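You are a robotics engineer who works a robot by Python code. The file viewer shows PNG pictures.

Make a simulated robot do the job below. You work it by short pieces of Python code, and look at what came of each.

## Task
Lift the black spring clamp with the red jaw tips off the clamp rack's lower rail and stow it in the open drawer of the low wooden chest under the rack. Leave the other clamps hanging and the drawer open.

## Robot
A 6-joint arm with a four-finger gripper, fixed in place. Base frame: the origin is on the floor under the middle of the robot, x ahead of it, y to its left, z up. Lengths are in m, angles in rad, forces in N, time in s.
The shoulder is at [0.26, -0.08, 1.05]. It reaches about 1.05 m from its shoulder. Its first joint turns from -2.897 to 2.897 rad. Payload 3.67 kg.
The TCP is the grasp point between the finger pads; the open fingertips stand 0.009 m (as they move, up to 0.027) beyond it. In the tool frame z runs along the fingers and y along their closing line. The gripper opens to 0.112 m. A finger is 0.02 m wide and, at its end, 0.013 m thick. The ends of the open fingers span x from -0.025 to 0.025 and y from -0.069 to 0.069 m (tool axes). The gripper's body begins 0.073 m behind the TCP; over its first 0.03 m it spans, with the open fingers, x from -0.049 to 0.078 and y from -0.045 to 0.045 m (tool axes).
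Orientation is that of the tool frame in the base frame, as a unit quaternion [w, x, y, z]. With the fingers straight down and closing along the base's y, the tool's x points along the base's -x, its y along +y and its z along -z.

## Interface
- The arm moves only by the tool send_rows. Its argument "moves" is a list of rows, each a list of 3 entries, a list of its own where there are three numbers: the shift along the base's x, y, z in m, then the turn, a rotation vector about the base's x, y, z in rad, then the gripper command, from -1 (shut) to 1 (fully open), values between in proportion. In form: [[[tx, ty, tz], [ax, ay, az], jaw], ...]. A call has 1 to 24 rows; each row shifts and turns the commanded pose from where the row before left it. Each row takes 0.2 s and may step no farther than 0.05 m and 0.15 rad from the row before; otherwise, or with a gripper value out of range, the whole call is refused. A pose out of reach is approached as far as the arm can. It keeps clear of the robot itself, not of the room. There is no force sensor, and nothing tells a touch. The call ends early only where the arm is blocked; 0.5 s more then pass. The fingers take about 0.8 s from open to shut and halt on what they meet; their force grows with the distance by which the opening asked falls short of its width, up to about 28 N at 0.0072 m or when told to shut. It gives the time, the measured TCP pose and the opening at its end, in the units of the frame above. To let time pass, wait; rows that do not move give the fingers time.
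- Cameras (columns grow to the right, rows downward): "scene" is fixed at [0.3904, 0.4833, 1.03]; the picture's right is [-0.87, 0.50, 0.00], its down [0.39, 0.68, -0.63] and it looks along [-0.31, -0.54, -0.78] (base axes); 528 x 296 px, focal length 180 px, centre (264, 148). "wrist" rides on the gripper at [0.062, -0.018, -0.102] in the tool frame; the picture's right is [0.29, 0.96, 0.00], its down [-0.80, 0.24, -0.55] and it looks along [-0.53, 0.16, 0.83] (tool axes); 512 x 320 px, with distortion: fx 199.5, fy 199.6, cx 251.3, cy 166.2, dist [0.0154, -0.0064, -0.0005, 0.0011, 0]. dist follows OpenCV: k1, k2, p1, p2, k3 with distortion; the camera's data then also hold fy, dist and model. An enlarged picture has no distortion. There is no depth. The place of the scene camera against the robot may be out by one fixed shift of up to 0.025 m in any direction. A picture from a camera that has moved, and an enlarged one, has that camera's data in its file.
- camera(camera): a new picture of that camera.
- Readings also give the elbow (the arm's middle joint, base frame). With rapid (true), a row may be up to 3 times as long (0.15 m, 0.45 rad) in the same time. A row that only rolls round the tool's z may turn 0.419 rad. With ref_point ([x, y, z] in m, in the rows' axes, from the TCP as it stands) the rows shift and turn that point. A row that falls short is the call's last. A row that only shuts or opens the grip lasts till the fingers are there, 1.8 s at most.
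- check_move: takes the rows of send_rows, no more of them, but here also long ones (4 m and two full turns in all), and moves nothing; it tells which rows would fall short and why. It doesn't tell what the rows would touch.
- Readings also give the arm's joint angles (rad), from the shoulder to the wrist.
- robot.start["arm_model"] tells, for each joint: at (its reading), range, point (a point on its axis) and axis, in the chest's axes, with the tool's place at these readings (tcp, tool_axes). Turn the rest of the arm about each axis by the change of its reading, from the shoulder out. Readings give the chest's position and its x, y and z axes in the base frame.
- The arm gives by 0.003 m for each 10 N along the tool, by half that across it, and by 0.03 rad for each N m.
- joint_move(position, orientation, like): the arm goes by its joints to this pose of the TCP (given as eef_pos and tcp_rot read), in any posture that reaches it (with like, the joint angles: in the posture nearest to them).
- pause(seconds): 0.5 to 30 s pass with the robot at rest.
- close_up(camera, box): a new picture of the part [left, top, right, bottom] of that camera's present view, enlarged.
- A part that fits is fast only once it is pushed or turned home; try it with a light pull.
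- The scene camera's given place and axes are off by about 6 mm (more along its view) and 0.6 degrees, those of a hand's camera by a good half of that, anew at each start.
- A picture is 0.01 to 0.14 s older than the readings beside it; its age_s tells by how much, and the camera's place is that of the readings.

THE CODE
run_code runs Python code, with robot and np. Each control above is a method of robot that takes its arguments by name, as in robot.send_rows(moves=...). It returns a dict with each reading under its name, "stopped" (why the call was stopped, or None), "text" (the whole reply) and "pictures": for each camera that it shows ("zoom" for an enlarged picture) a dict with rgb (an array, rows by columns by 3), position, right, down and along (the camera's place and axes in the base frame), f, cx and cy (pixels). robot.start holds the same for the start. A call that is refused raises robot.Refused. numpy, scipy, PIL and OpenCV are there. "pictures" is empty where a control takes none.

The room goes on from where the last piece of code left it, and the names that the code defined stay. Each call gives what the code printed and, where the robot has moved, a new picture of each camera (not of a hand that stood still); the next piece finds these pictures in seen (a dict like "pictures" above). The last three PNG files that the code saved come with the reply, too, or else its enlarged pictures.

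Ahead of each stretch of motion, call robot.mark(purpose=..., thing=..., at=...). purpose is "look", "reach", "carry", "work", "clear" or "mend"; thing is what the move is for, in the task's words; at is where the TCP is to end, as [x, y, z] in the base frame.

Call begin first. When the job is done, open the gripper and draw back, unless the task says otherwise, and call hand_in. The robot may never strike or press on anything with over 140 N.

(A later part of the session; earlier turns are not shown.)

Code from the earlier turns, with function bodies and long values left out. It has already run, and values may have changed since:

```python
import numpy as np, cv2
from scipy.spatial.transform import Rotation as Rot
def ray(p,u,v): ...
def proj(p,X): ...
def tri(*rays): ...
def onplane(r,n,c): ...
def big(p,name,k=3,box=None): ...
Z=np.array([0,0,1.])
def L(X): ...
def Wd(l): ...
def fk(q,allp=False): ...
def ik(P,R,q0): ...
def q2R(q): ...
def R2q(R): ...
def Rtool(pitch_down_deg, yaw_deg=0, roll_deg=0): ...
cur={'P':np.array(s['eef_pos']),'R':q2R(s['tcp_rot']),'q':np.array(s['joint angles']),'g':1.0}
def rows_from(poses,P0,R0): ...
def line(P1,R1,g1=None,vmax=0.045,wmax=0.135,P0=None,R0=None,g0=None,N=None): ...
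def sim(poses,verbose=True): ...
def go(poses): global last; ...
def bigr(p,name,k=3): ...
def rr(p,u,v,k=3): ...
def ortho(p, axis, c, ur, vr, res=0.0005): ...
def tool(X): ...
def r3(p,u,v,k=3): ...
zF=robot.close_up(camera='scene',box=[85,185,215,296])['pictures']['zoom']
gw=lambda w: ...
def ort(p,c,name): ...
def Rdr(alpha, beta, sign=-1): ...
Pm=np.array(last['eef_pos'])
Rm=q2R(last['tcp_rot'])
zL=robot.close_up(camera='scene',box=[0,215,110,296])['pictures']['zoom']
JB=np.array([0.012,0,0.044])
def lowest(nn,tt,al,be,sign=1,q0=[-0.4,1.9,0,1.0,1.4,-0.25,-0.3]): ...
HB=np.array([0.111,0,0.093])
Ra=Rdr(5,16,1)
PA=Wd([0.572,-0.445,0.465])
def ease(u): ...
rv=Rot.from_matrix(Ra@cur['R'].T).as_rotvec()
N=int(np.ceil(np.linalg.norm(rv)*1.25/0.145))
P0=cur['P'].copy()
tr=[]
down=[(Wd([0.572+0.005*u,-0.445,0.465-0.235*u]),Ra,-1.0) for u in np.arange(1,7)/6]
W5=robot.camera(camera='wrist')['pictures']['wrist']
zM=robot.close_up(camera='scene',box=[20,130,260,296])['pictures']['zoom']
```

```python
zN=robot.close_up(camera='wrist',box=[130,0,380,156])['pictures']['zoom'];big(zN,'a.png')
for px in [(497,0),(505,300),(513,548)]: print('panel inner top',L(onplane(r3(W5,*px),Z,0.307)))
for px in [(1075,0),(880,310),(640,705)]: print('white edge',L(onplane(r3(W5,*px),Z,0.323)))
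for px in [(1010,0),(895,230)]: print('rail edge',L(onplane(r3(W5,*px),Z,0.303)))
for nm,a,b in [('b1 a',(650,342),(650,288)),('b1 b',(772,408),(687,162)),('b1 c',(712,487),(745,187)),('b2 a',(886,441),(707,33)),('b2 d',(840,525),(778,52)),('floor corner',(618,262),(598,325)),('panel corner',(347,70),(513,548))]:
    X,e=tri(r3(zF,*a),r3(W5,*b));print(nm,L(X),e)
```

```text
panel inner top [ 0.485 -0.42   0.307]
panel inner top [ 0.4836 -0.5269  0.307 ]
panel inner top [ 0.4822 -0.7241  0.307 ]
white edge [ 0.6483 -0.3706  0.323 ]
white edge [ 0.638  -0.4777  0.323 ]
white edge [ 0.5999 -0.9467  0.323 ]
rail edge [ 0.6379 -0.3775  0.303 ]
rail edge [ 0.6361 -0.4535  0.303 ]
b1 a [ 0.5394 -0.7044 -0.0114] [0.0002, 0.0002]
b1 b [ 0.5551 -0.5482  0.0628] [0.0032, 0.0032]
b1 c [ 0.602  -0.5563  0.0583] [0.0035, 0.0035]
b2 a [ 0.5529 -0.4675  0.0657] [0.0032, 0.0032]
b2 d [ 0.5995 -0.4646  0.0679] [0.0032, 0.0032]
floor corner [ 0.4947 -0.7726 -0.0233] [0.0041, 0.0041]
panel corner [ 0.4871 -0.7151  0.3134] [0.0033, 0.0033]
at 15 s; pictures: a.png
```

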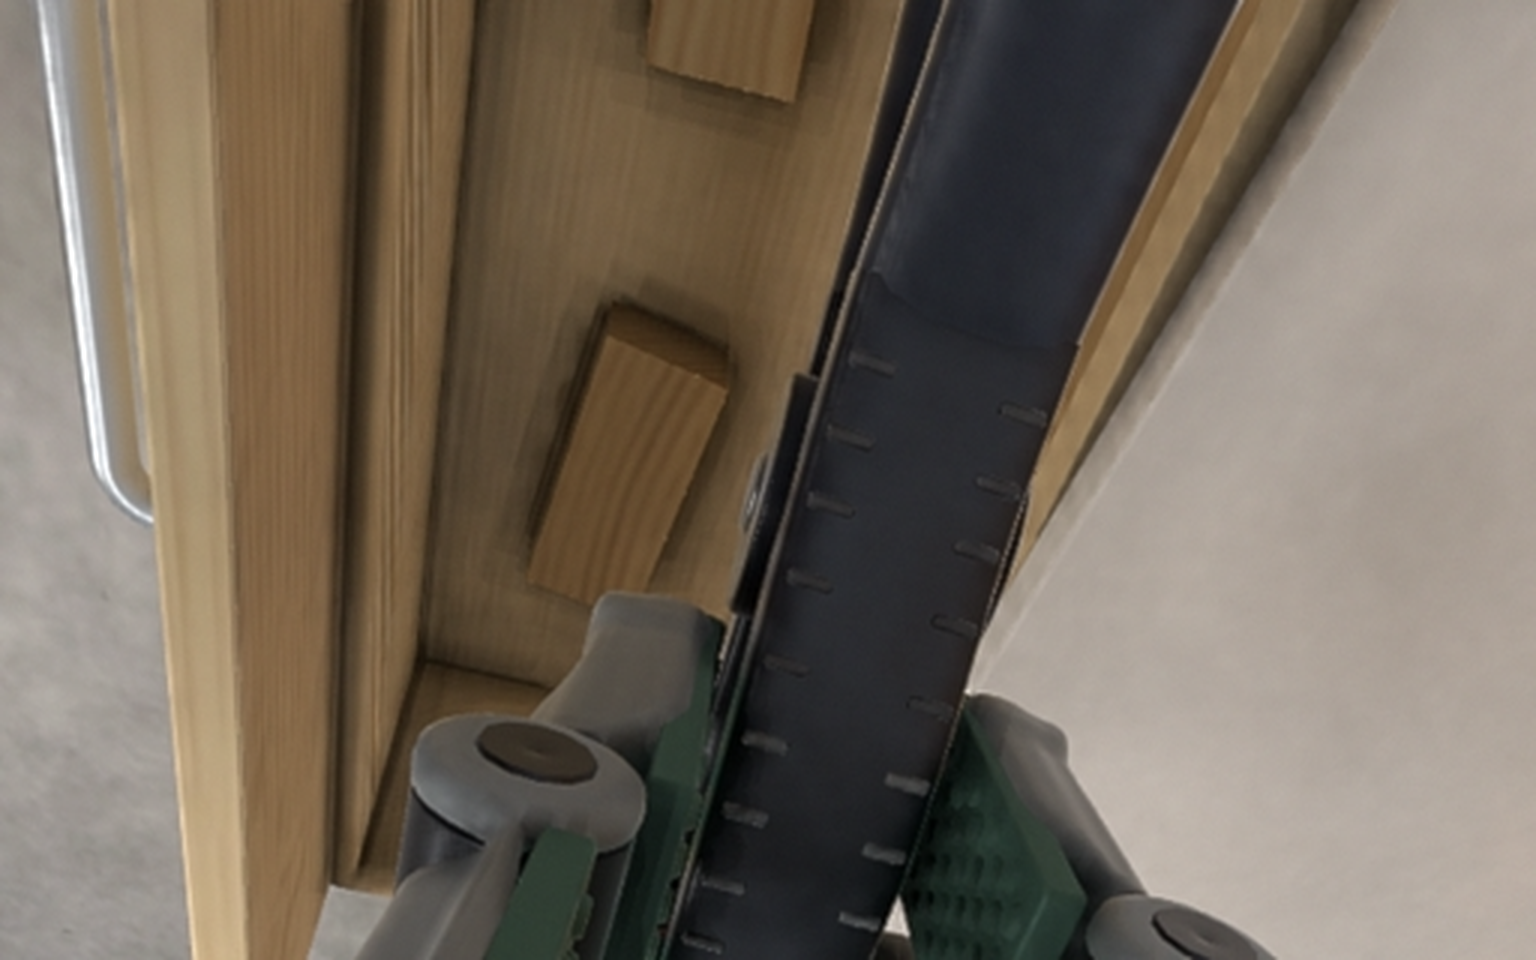

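```python
PB=Wd([0.572,-0.445,0.221]);P0=cur['P'].copy()
us=[0.08,0.24,0.42,0.60,0.75,0.86,0.94,0.985,1.0]
down=[(P0+(PB-P0)*u,Ra,-1.0) for u in us]
tx=robot.check_move(moves=rows_from(down,cur['P'],cur['R']))['text'];print(tx)
if 'every row' in tx:
    robot.mark(purpose='carry',thing='black spring clamp with the red jaw tips',at=PB.tolist())
    r=go(down)
    W6=robot.camera(camera='wrist')['pictures']['wrist'];big(W6,'a.png')
    zO=robot.close_up(camera='scene',box=[80,170,230,296])['pictures']['zoom'];big(zO,'b.png')
```

```text
every row is in reach
stopped None t 17.2 L [ 0.5708 -0.4439  0.2217] err [-0.0012  0.0011  0.0007] rot err [ 0.001 -0.005 -0.002] w 0.0244 q [-0.405, 2.059, 0.0, 0.784, 2.004, -0.253, -0.833]
at 17 s; pictures: scene, wrist, a.png, b.png
```

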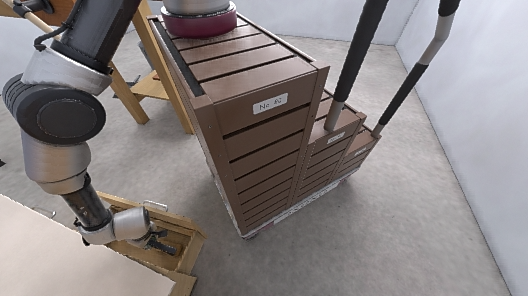

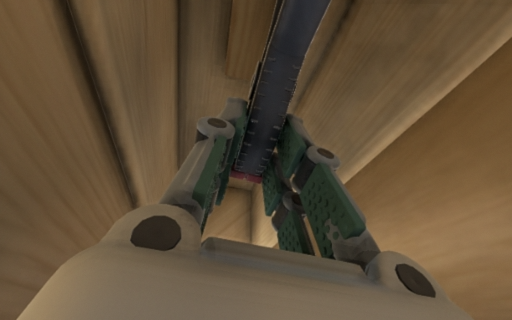

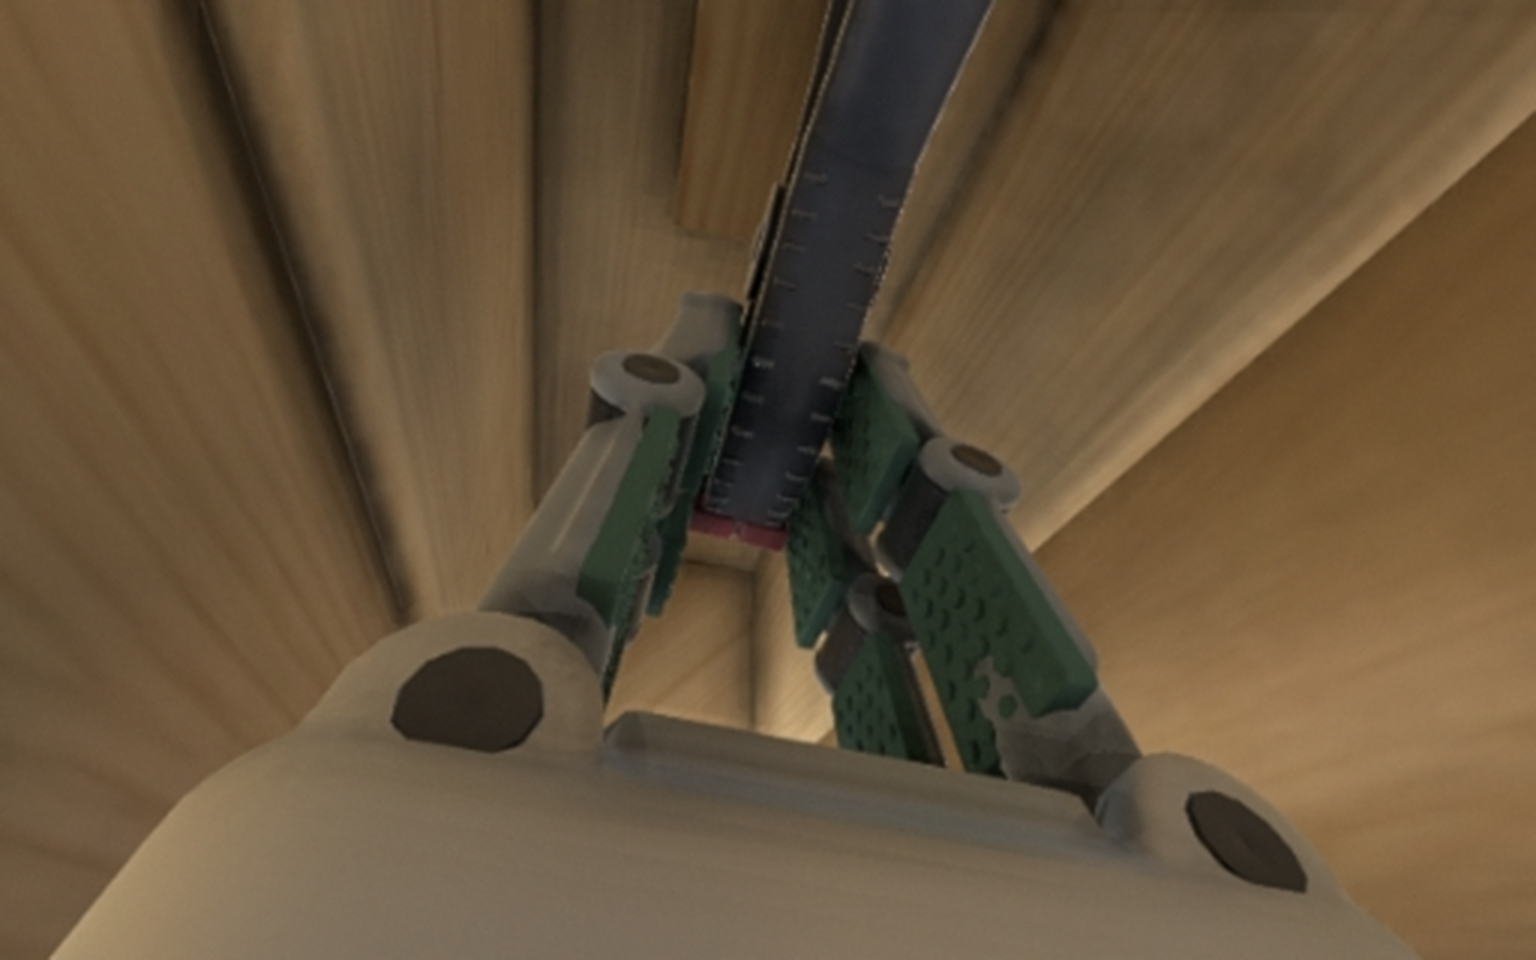

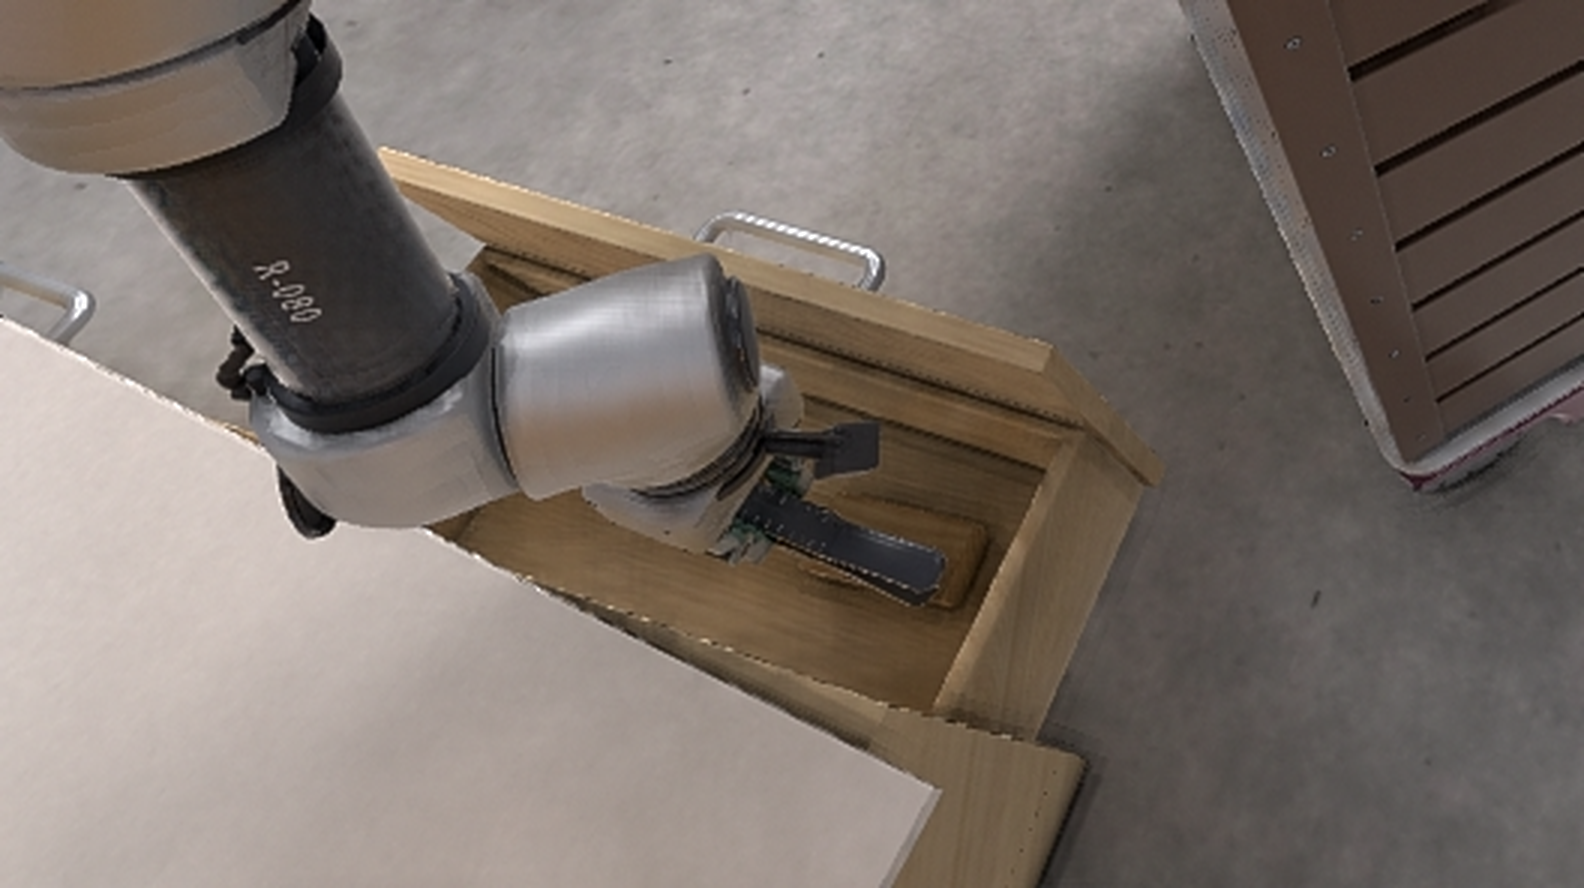

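```python
Pm=np.array(last['eef_pos']);Rm=q2R(last['tcp_rot'])
X,e=tri(r3(W5,707,33),r3(W6,677,226));print('b2 corner',L(X),e)
print('handle end',L(Pm+Rm@HB),'jaw back',L(Pm+Rm@JB))
for zz in (0.06,0.07,0.08): print(zz,'back corner',L(onplane(r3(W6,752,572),Z,zz)),'front edge',L(onplane(r3(W6,535,200),Z,zz)),L(onplane(r3(W5,598,325),Z,zz)),L(onplane(r3(W5,618,50),Z,zz)))
```

```text
b2 corner [ 0.5493 -0.4591  0.0985] [0.0003, 0.0003]
handle end [ 0.5819 -0.3631  0.102 ] jaw back [ 0.575  -0.4446  0.1763]
0.06 back corner [ 0.6494 -0.7207  0.06  ] front edge [ 0.4941 -0.4837  0.06  ] [ 0.499  -0.7104  0.06  ] [ 0.4952 -0.4931  0.06  ]
0.07 back corner [ 0.6452 -0.7056  0.07  ] front edge [ 0.4962 -0.4784  0.07  ] [ 0.5   -0.703  0.07 ] [ 0.4963 -0.4902  0.07  ]
0.08 back corner [ 0.6409 -0.6905  0.08  ] front edge [ 0.4984 -0.4732  0.08  ] [ 0.501  -0.6956  0.08  ] [ 0.4974 -0.4873  0.08  ]
at 17 s; pictures: none, as the robot has not moved
```

```python
robot.mark(purpose='clear',thing='black spring clamp with the red jaw tips',at=PB.tolist())
r=go([(PB,Ra,gw(w)) for w in (0.021,0.0248,0.028,0.036)])
W7=robot.camera(camera='wrist')['pictures']['wrist'];big(W7,'a.png')
zP=robot.close_up(camera='scene',box=[80,170,230,296])['pictures']['zoom'];big(zP,'b.png')
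```

```text
stopped None t 18.7 L [ 0.5711 -0.4435  0.222 ] err [-0.0009  0.0015  0.001 ] rot err [-0.002 -0.002 -0.   ] w 0.0354 q [-0.405, 2.059, 0.0, 0.784, 2.014, -0.257, -0.845]
at 19 s; pictures: scene, wrist, a.png, b.png
```

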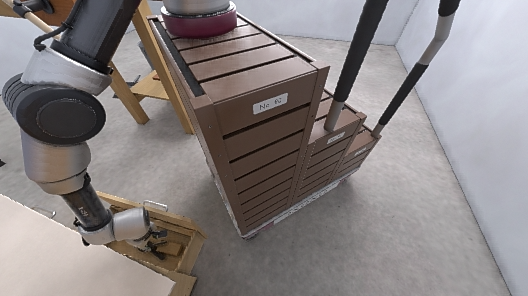

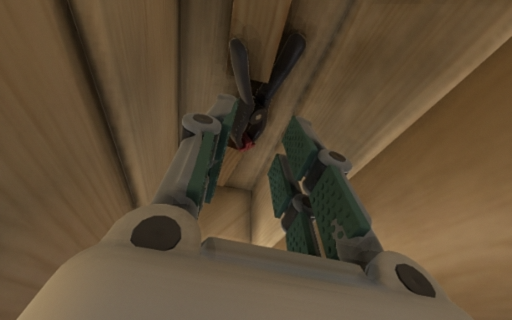

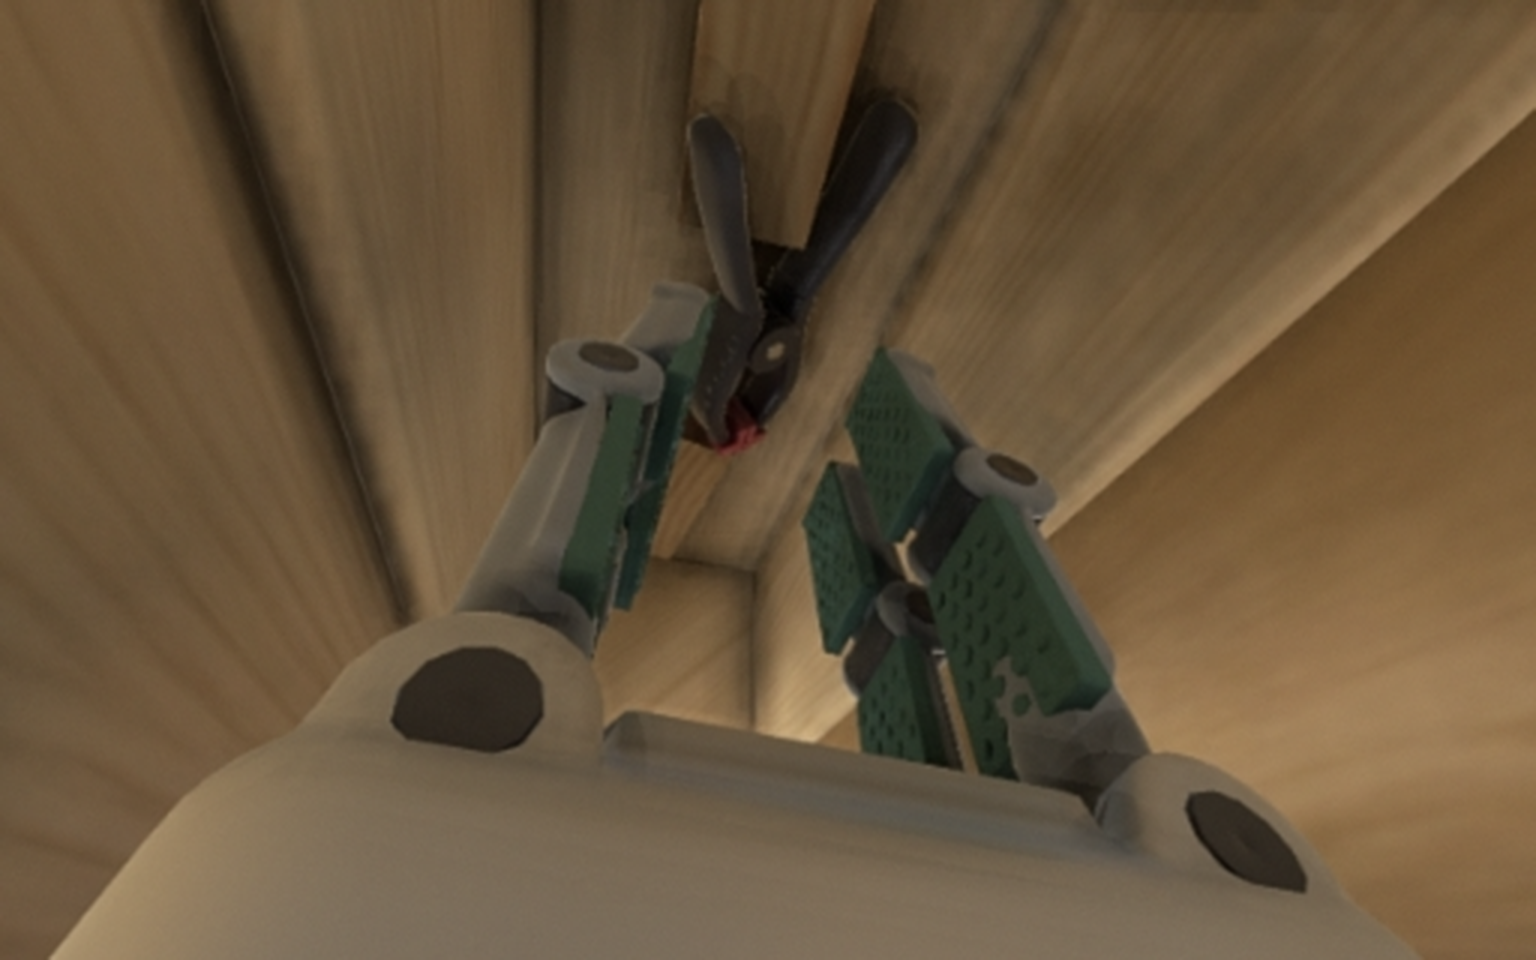

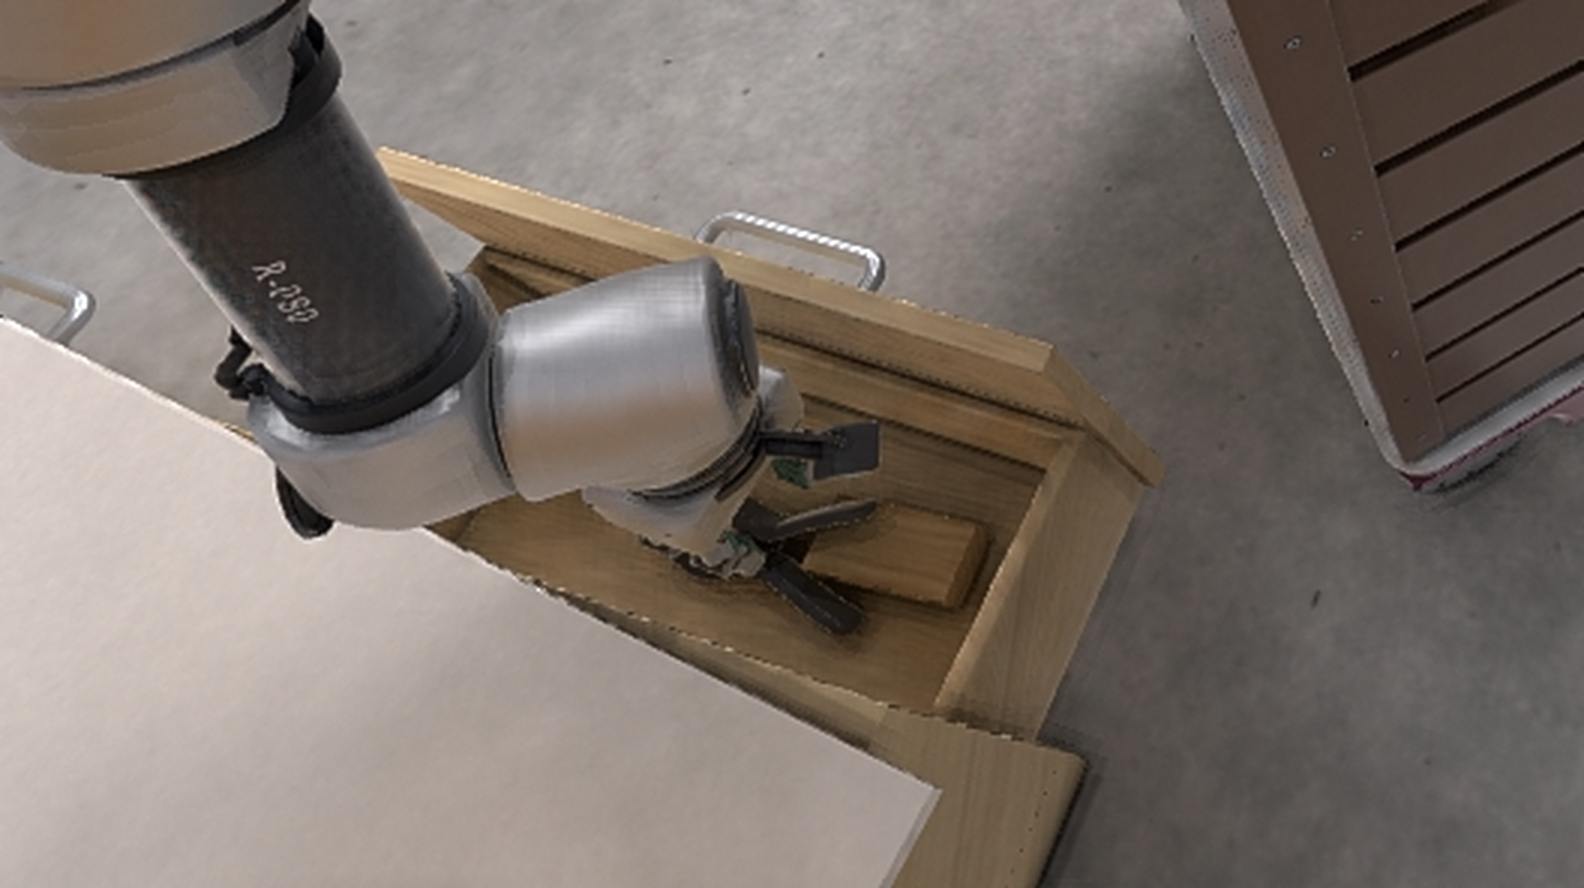

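```python
wp=[(0.572,0.238,0.036),(0.572,0.275,0.036),(0.572,0.32,0.036),(0.571,0.365,0.036),(0.568,0.41,0.05),(0.56,0.455,0.08),(0.55,0.49,0.112),(0.543,0.51,0.112),(0.54,0.517,0.112)]
ps=[(Wd([a,-0.445,b]),Ra,min(1.0,gw(w))) for a,b,w in wp]
robot.mark(purpose='clear',thing='black spring clamp with the red jaw tips',at=ps[-1][0].tolist())
r=go(ps)
W8=robot.camera(camera='wrist')['pictures']['wrist'];big(W8,'a.png')
zQ=robot.close_up(camera='scene',box=[85,185,215,296])['pictures']['zoom'];big(zQ,'b.png')
zR=robot.close_up(camera='wrist',box=[332,120,512,320])['pictures']['zoom'];bigr(zR,'c.png')
```

```text
stopped None t 20.9 L [ 0.5404 -0.4457  0.5197] err [ 0.0004 -0.0007  0.0027] rot err [-0.002  0.001  0.002] w 0.1121 q [-0.515, 1.302, 0.0, 1.791, 1.152, -0.272, 0.154]
at 21 s; pictures: scene, wrist, a.png, b.png, c.png
```

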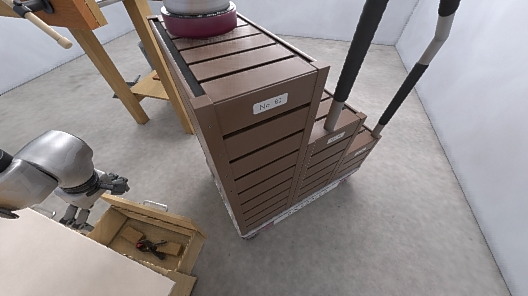

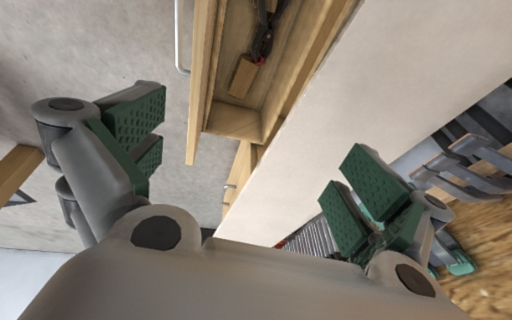

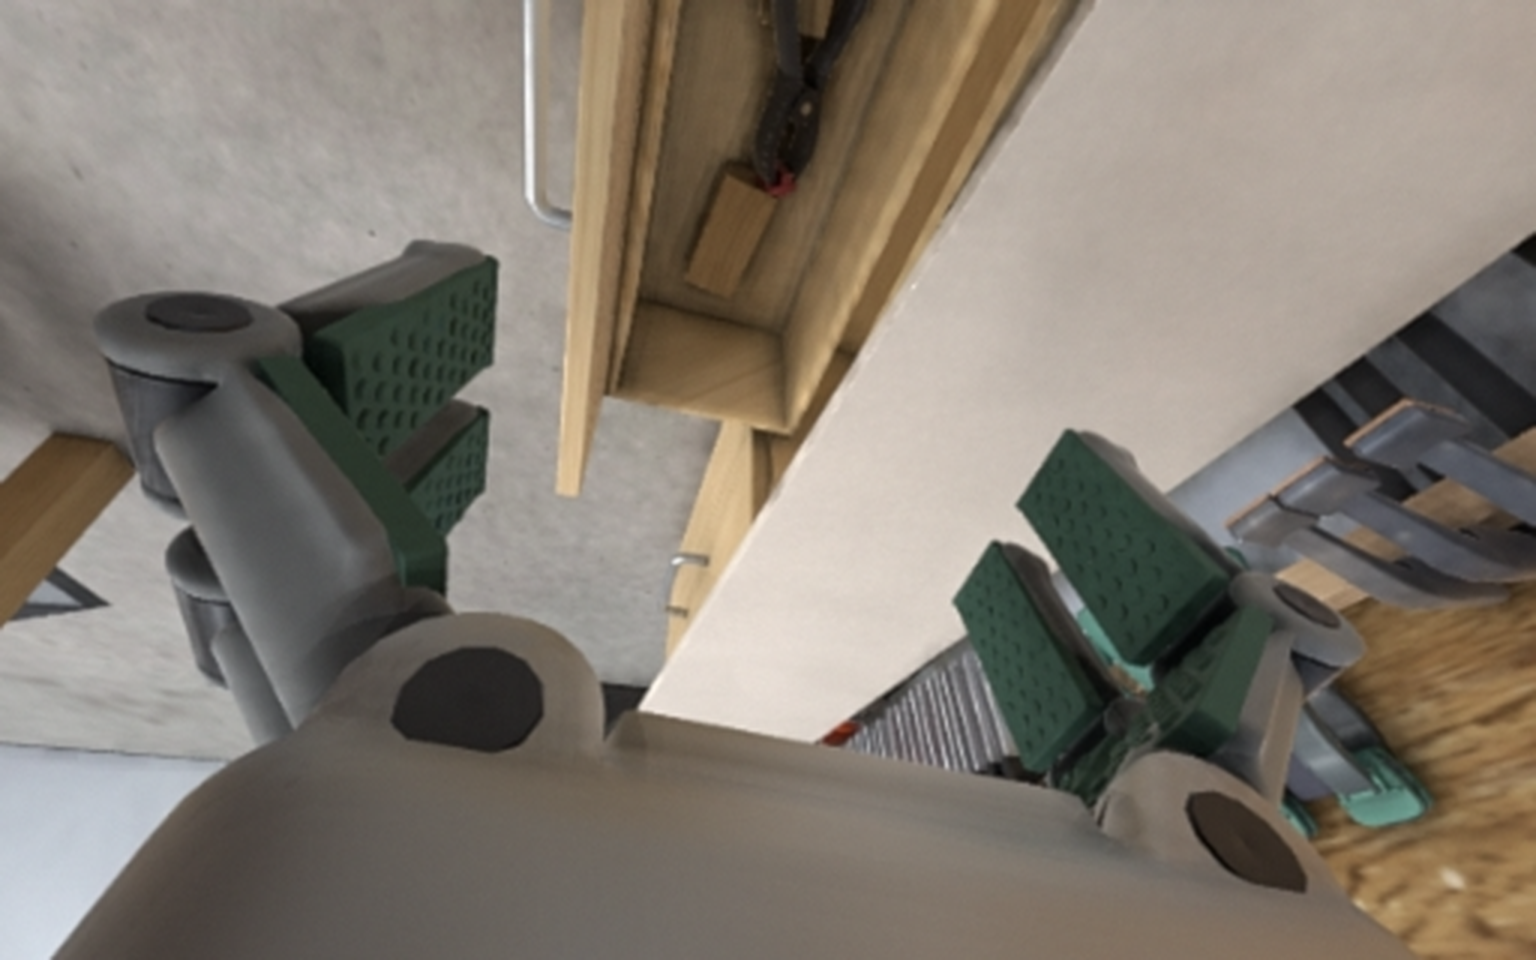

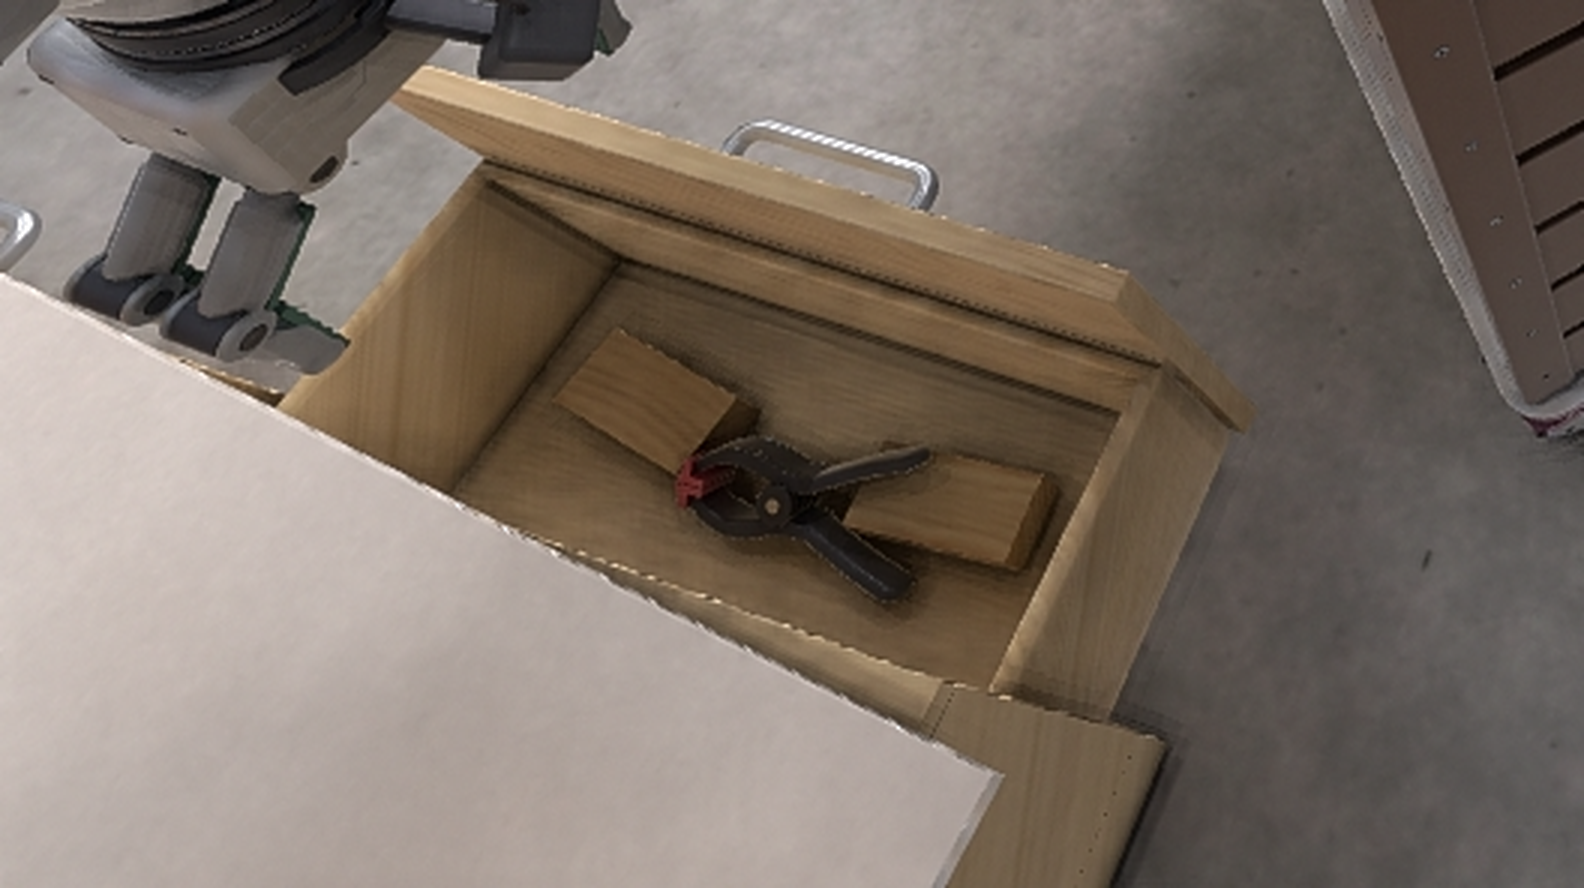

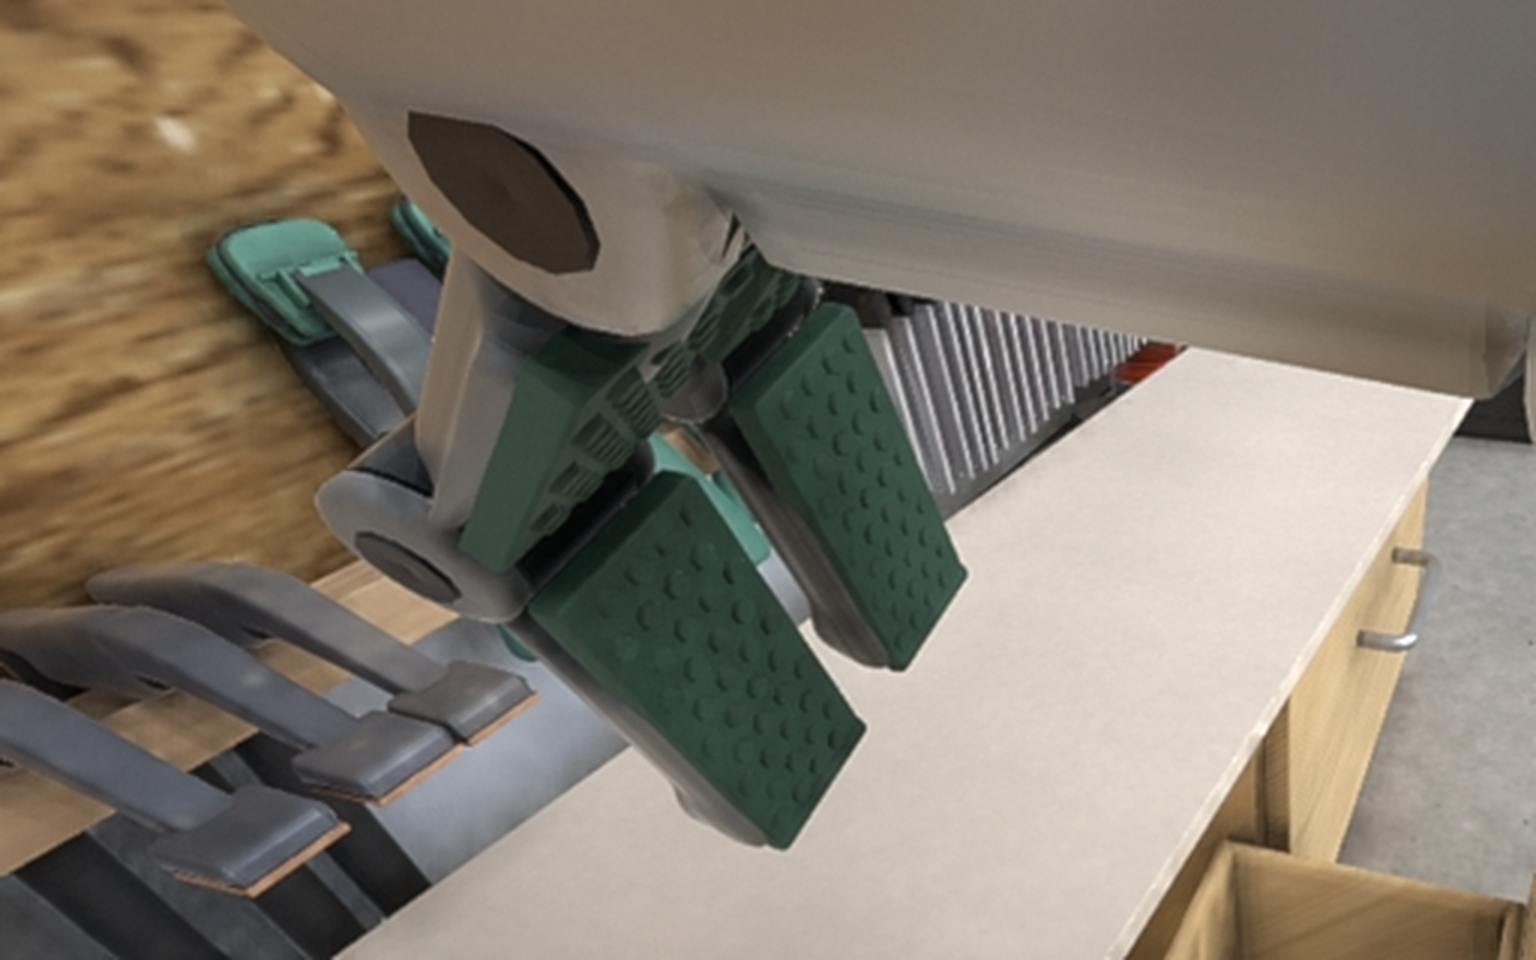

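```python
for a,b in [((650,342),(620,328)),((772,408),(738,396)),((582,410),(553,399)),((1040,473),(1044,474))]:
    A=L(onplane(r3(zF,*a),Z,0.098));Bq=L(onplane(r3(zQ,*b),Z,0.098));print(A,Bq,np.linalg.norm(A-Bq).round(3))
import time;time.sleep(2)
zS=robot.close_up(camera='scene',box=[85,185,215,296])['pictures']['zoom'];big(zS,'b.png',2)
print(np.abs(zS['rgb'][130:210,180:360].astype(float)-zQ['rgb'][130:210,180:360]).mean())
```

```text
[ 0.5477 -0.6236  0.098 ] [ 0.5456 -0.6472  0.098 ] 0.024
[ 0.5602 -0.527   0.098 ] [ 0.5599 -0.551   0.098 ] 0.024
[ 0.5908 -0.6357  0.098 ] [ 0.5902 -0.6569  0.098 ] 0.021
[ 0.5495 -0.3536  0.098 ] [ 0.5493 -0.3511  0.098 ] 0.003
0.8318287037037037
at 21 s; pictures: b.png
```

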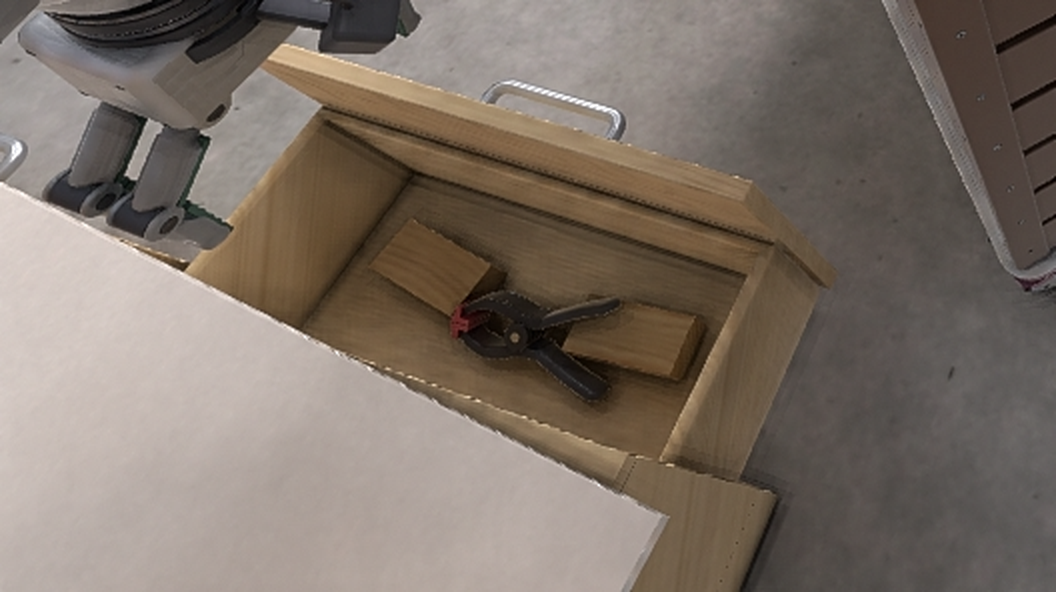

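Request:
hand_in()

```text
Handed in.
```

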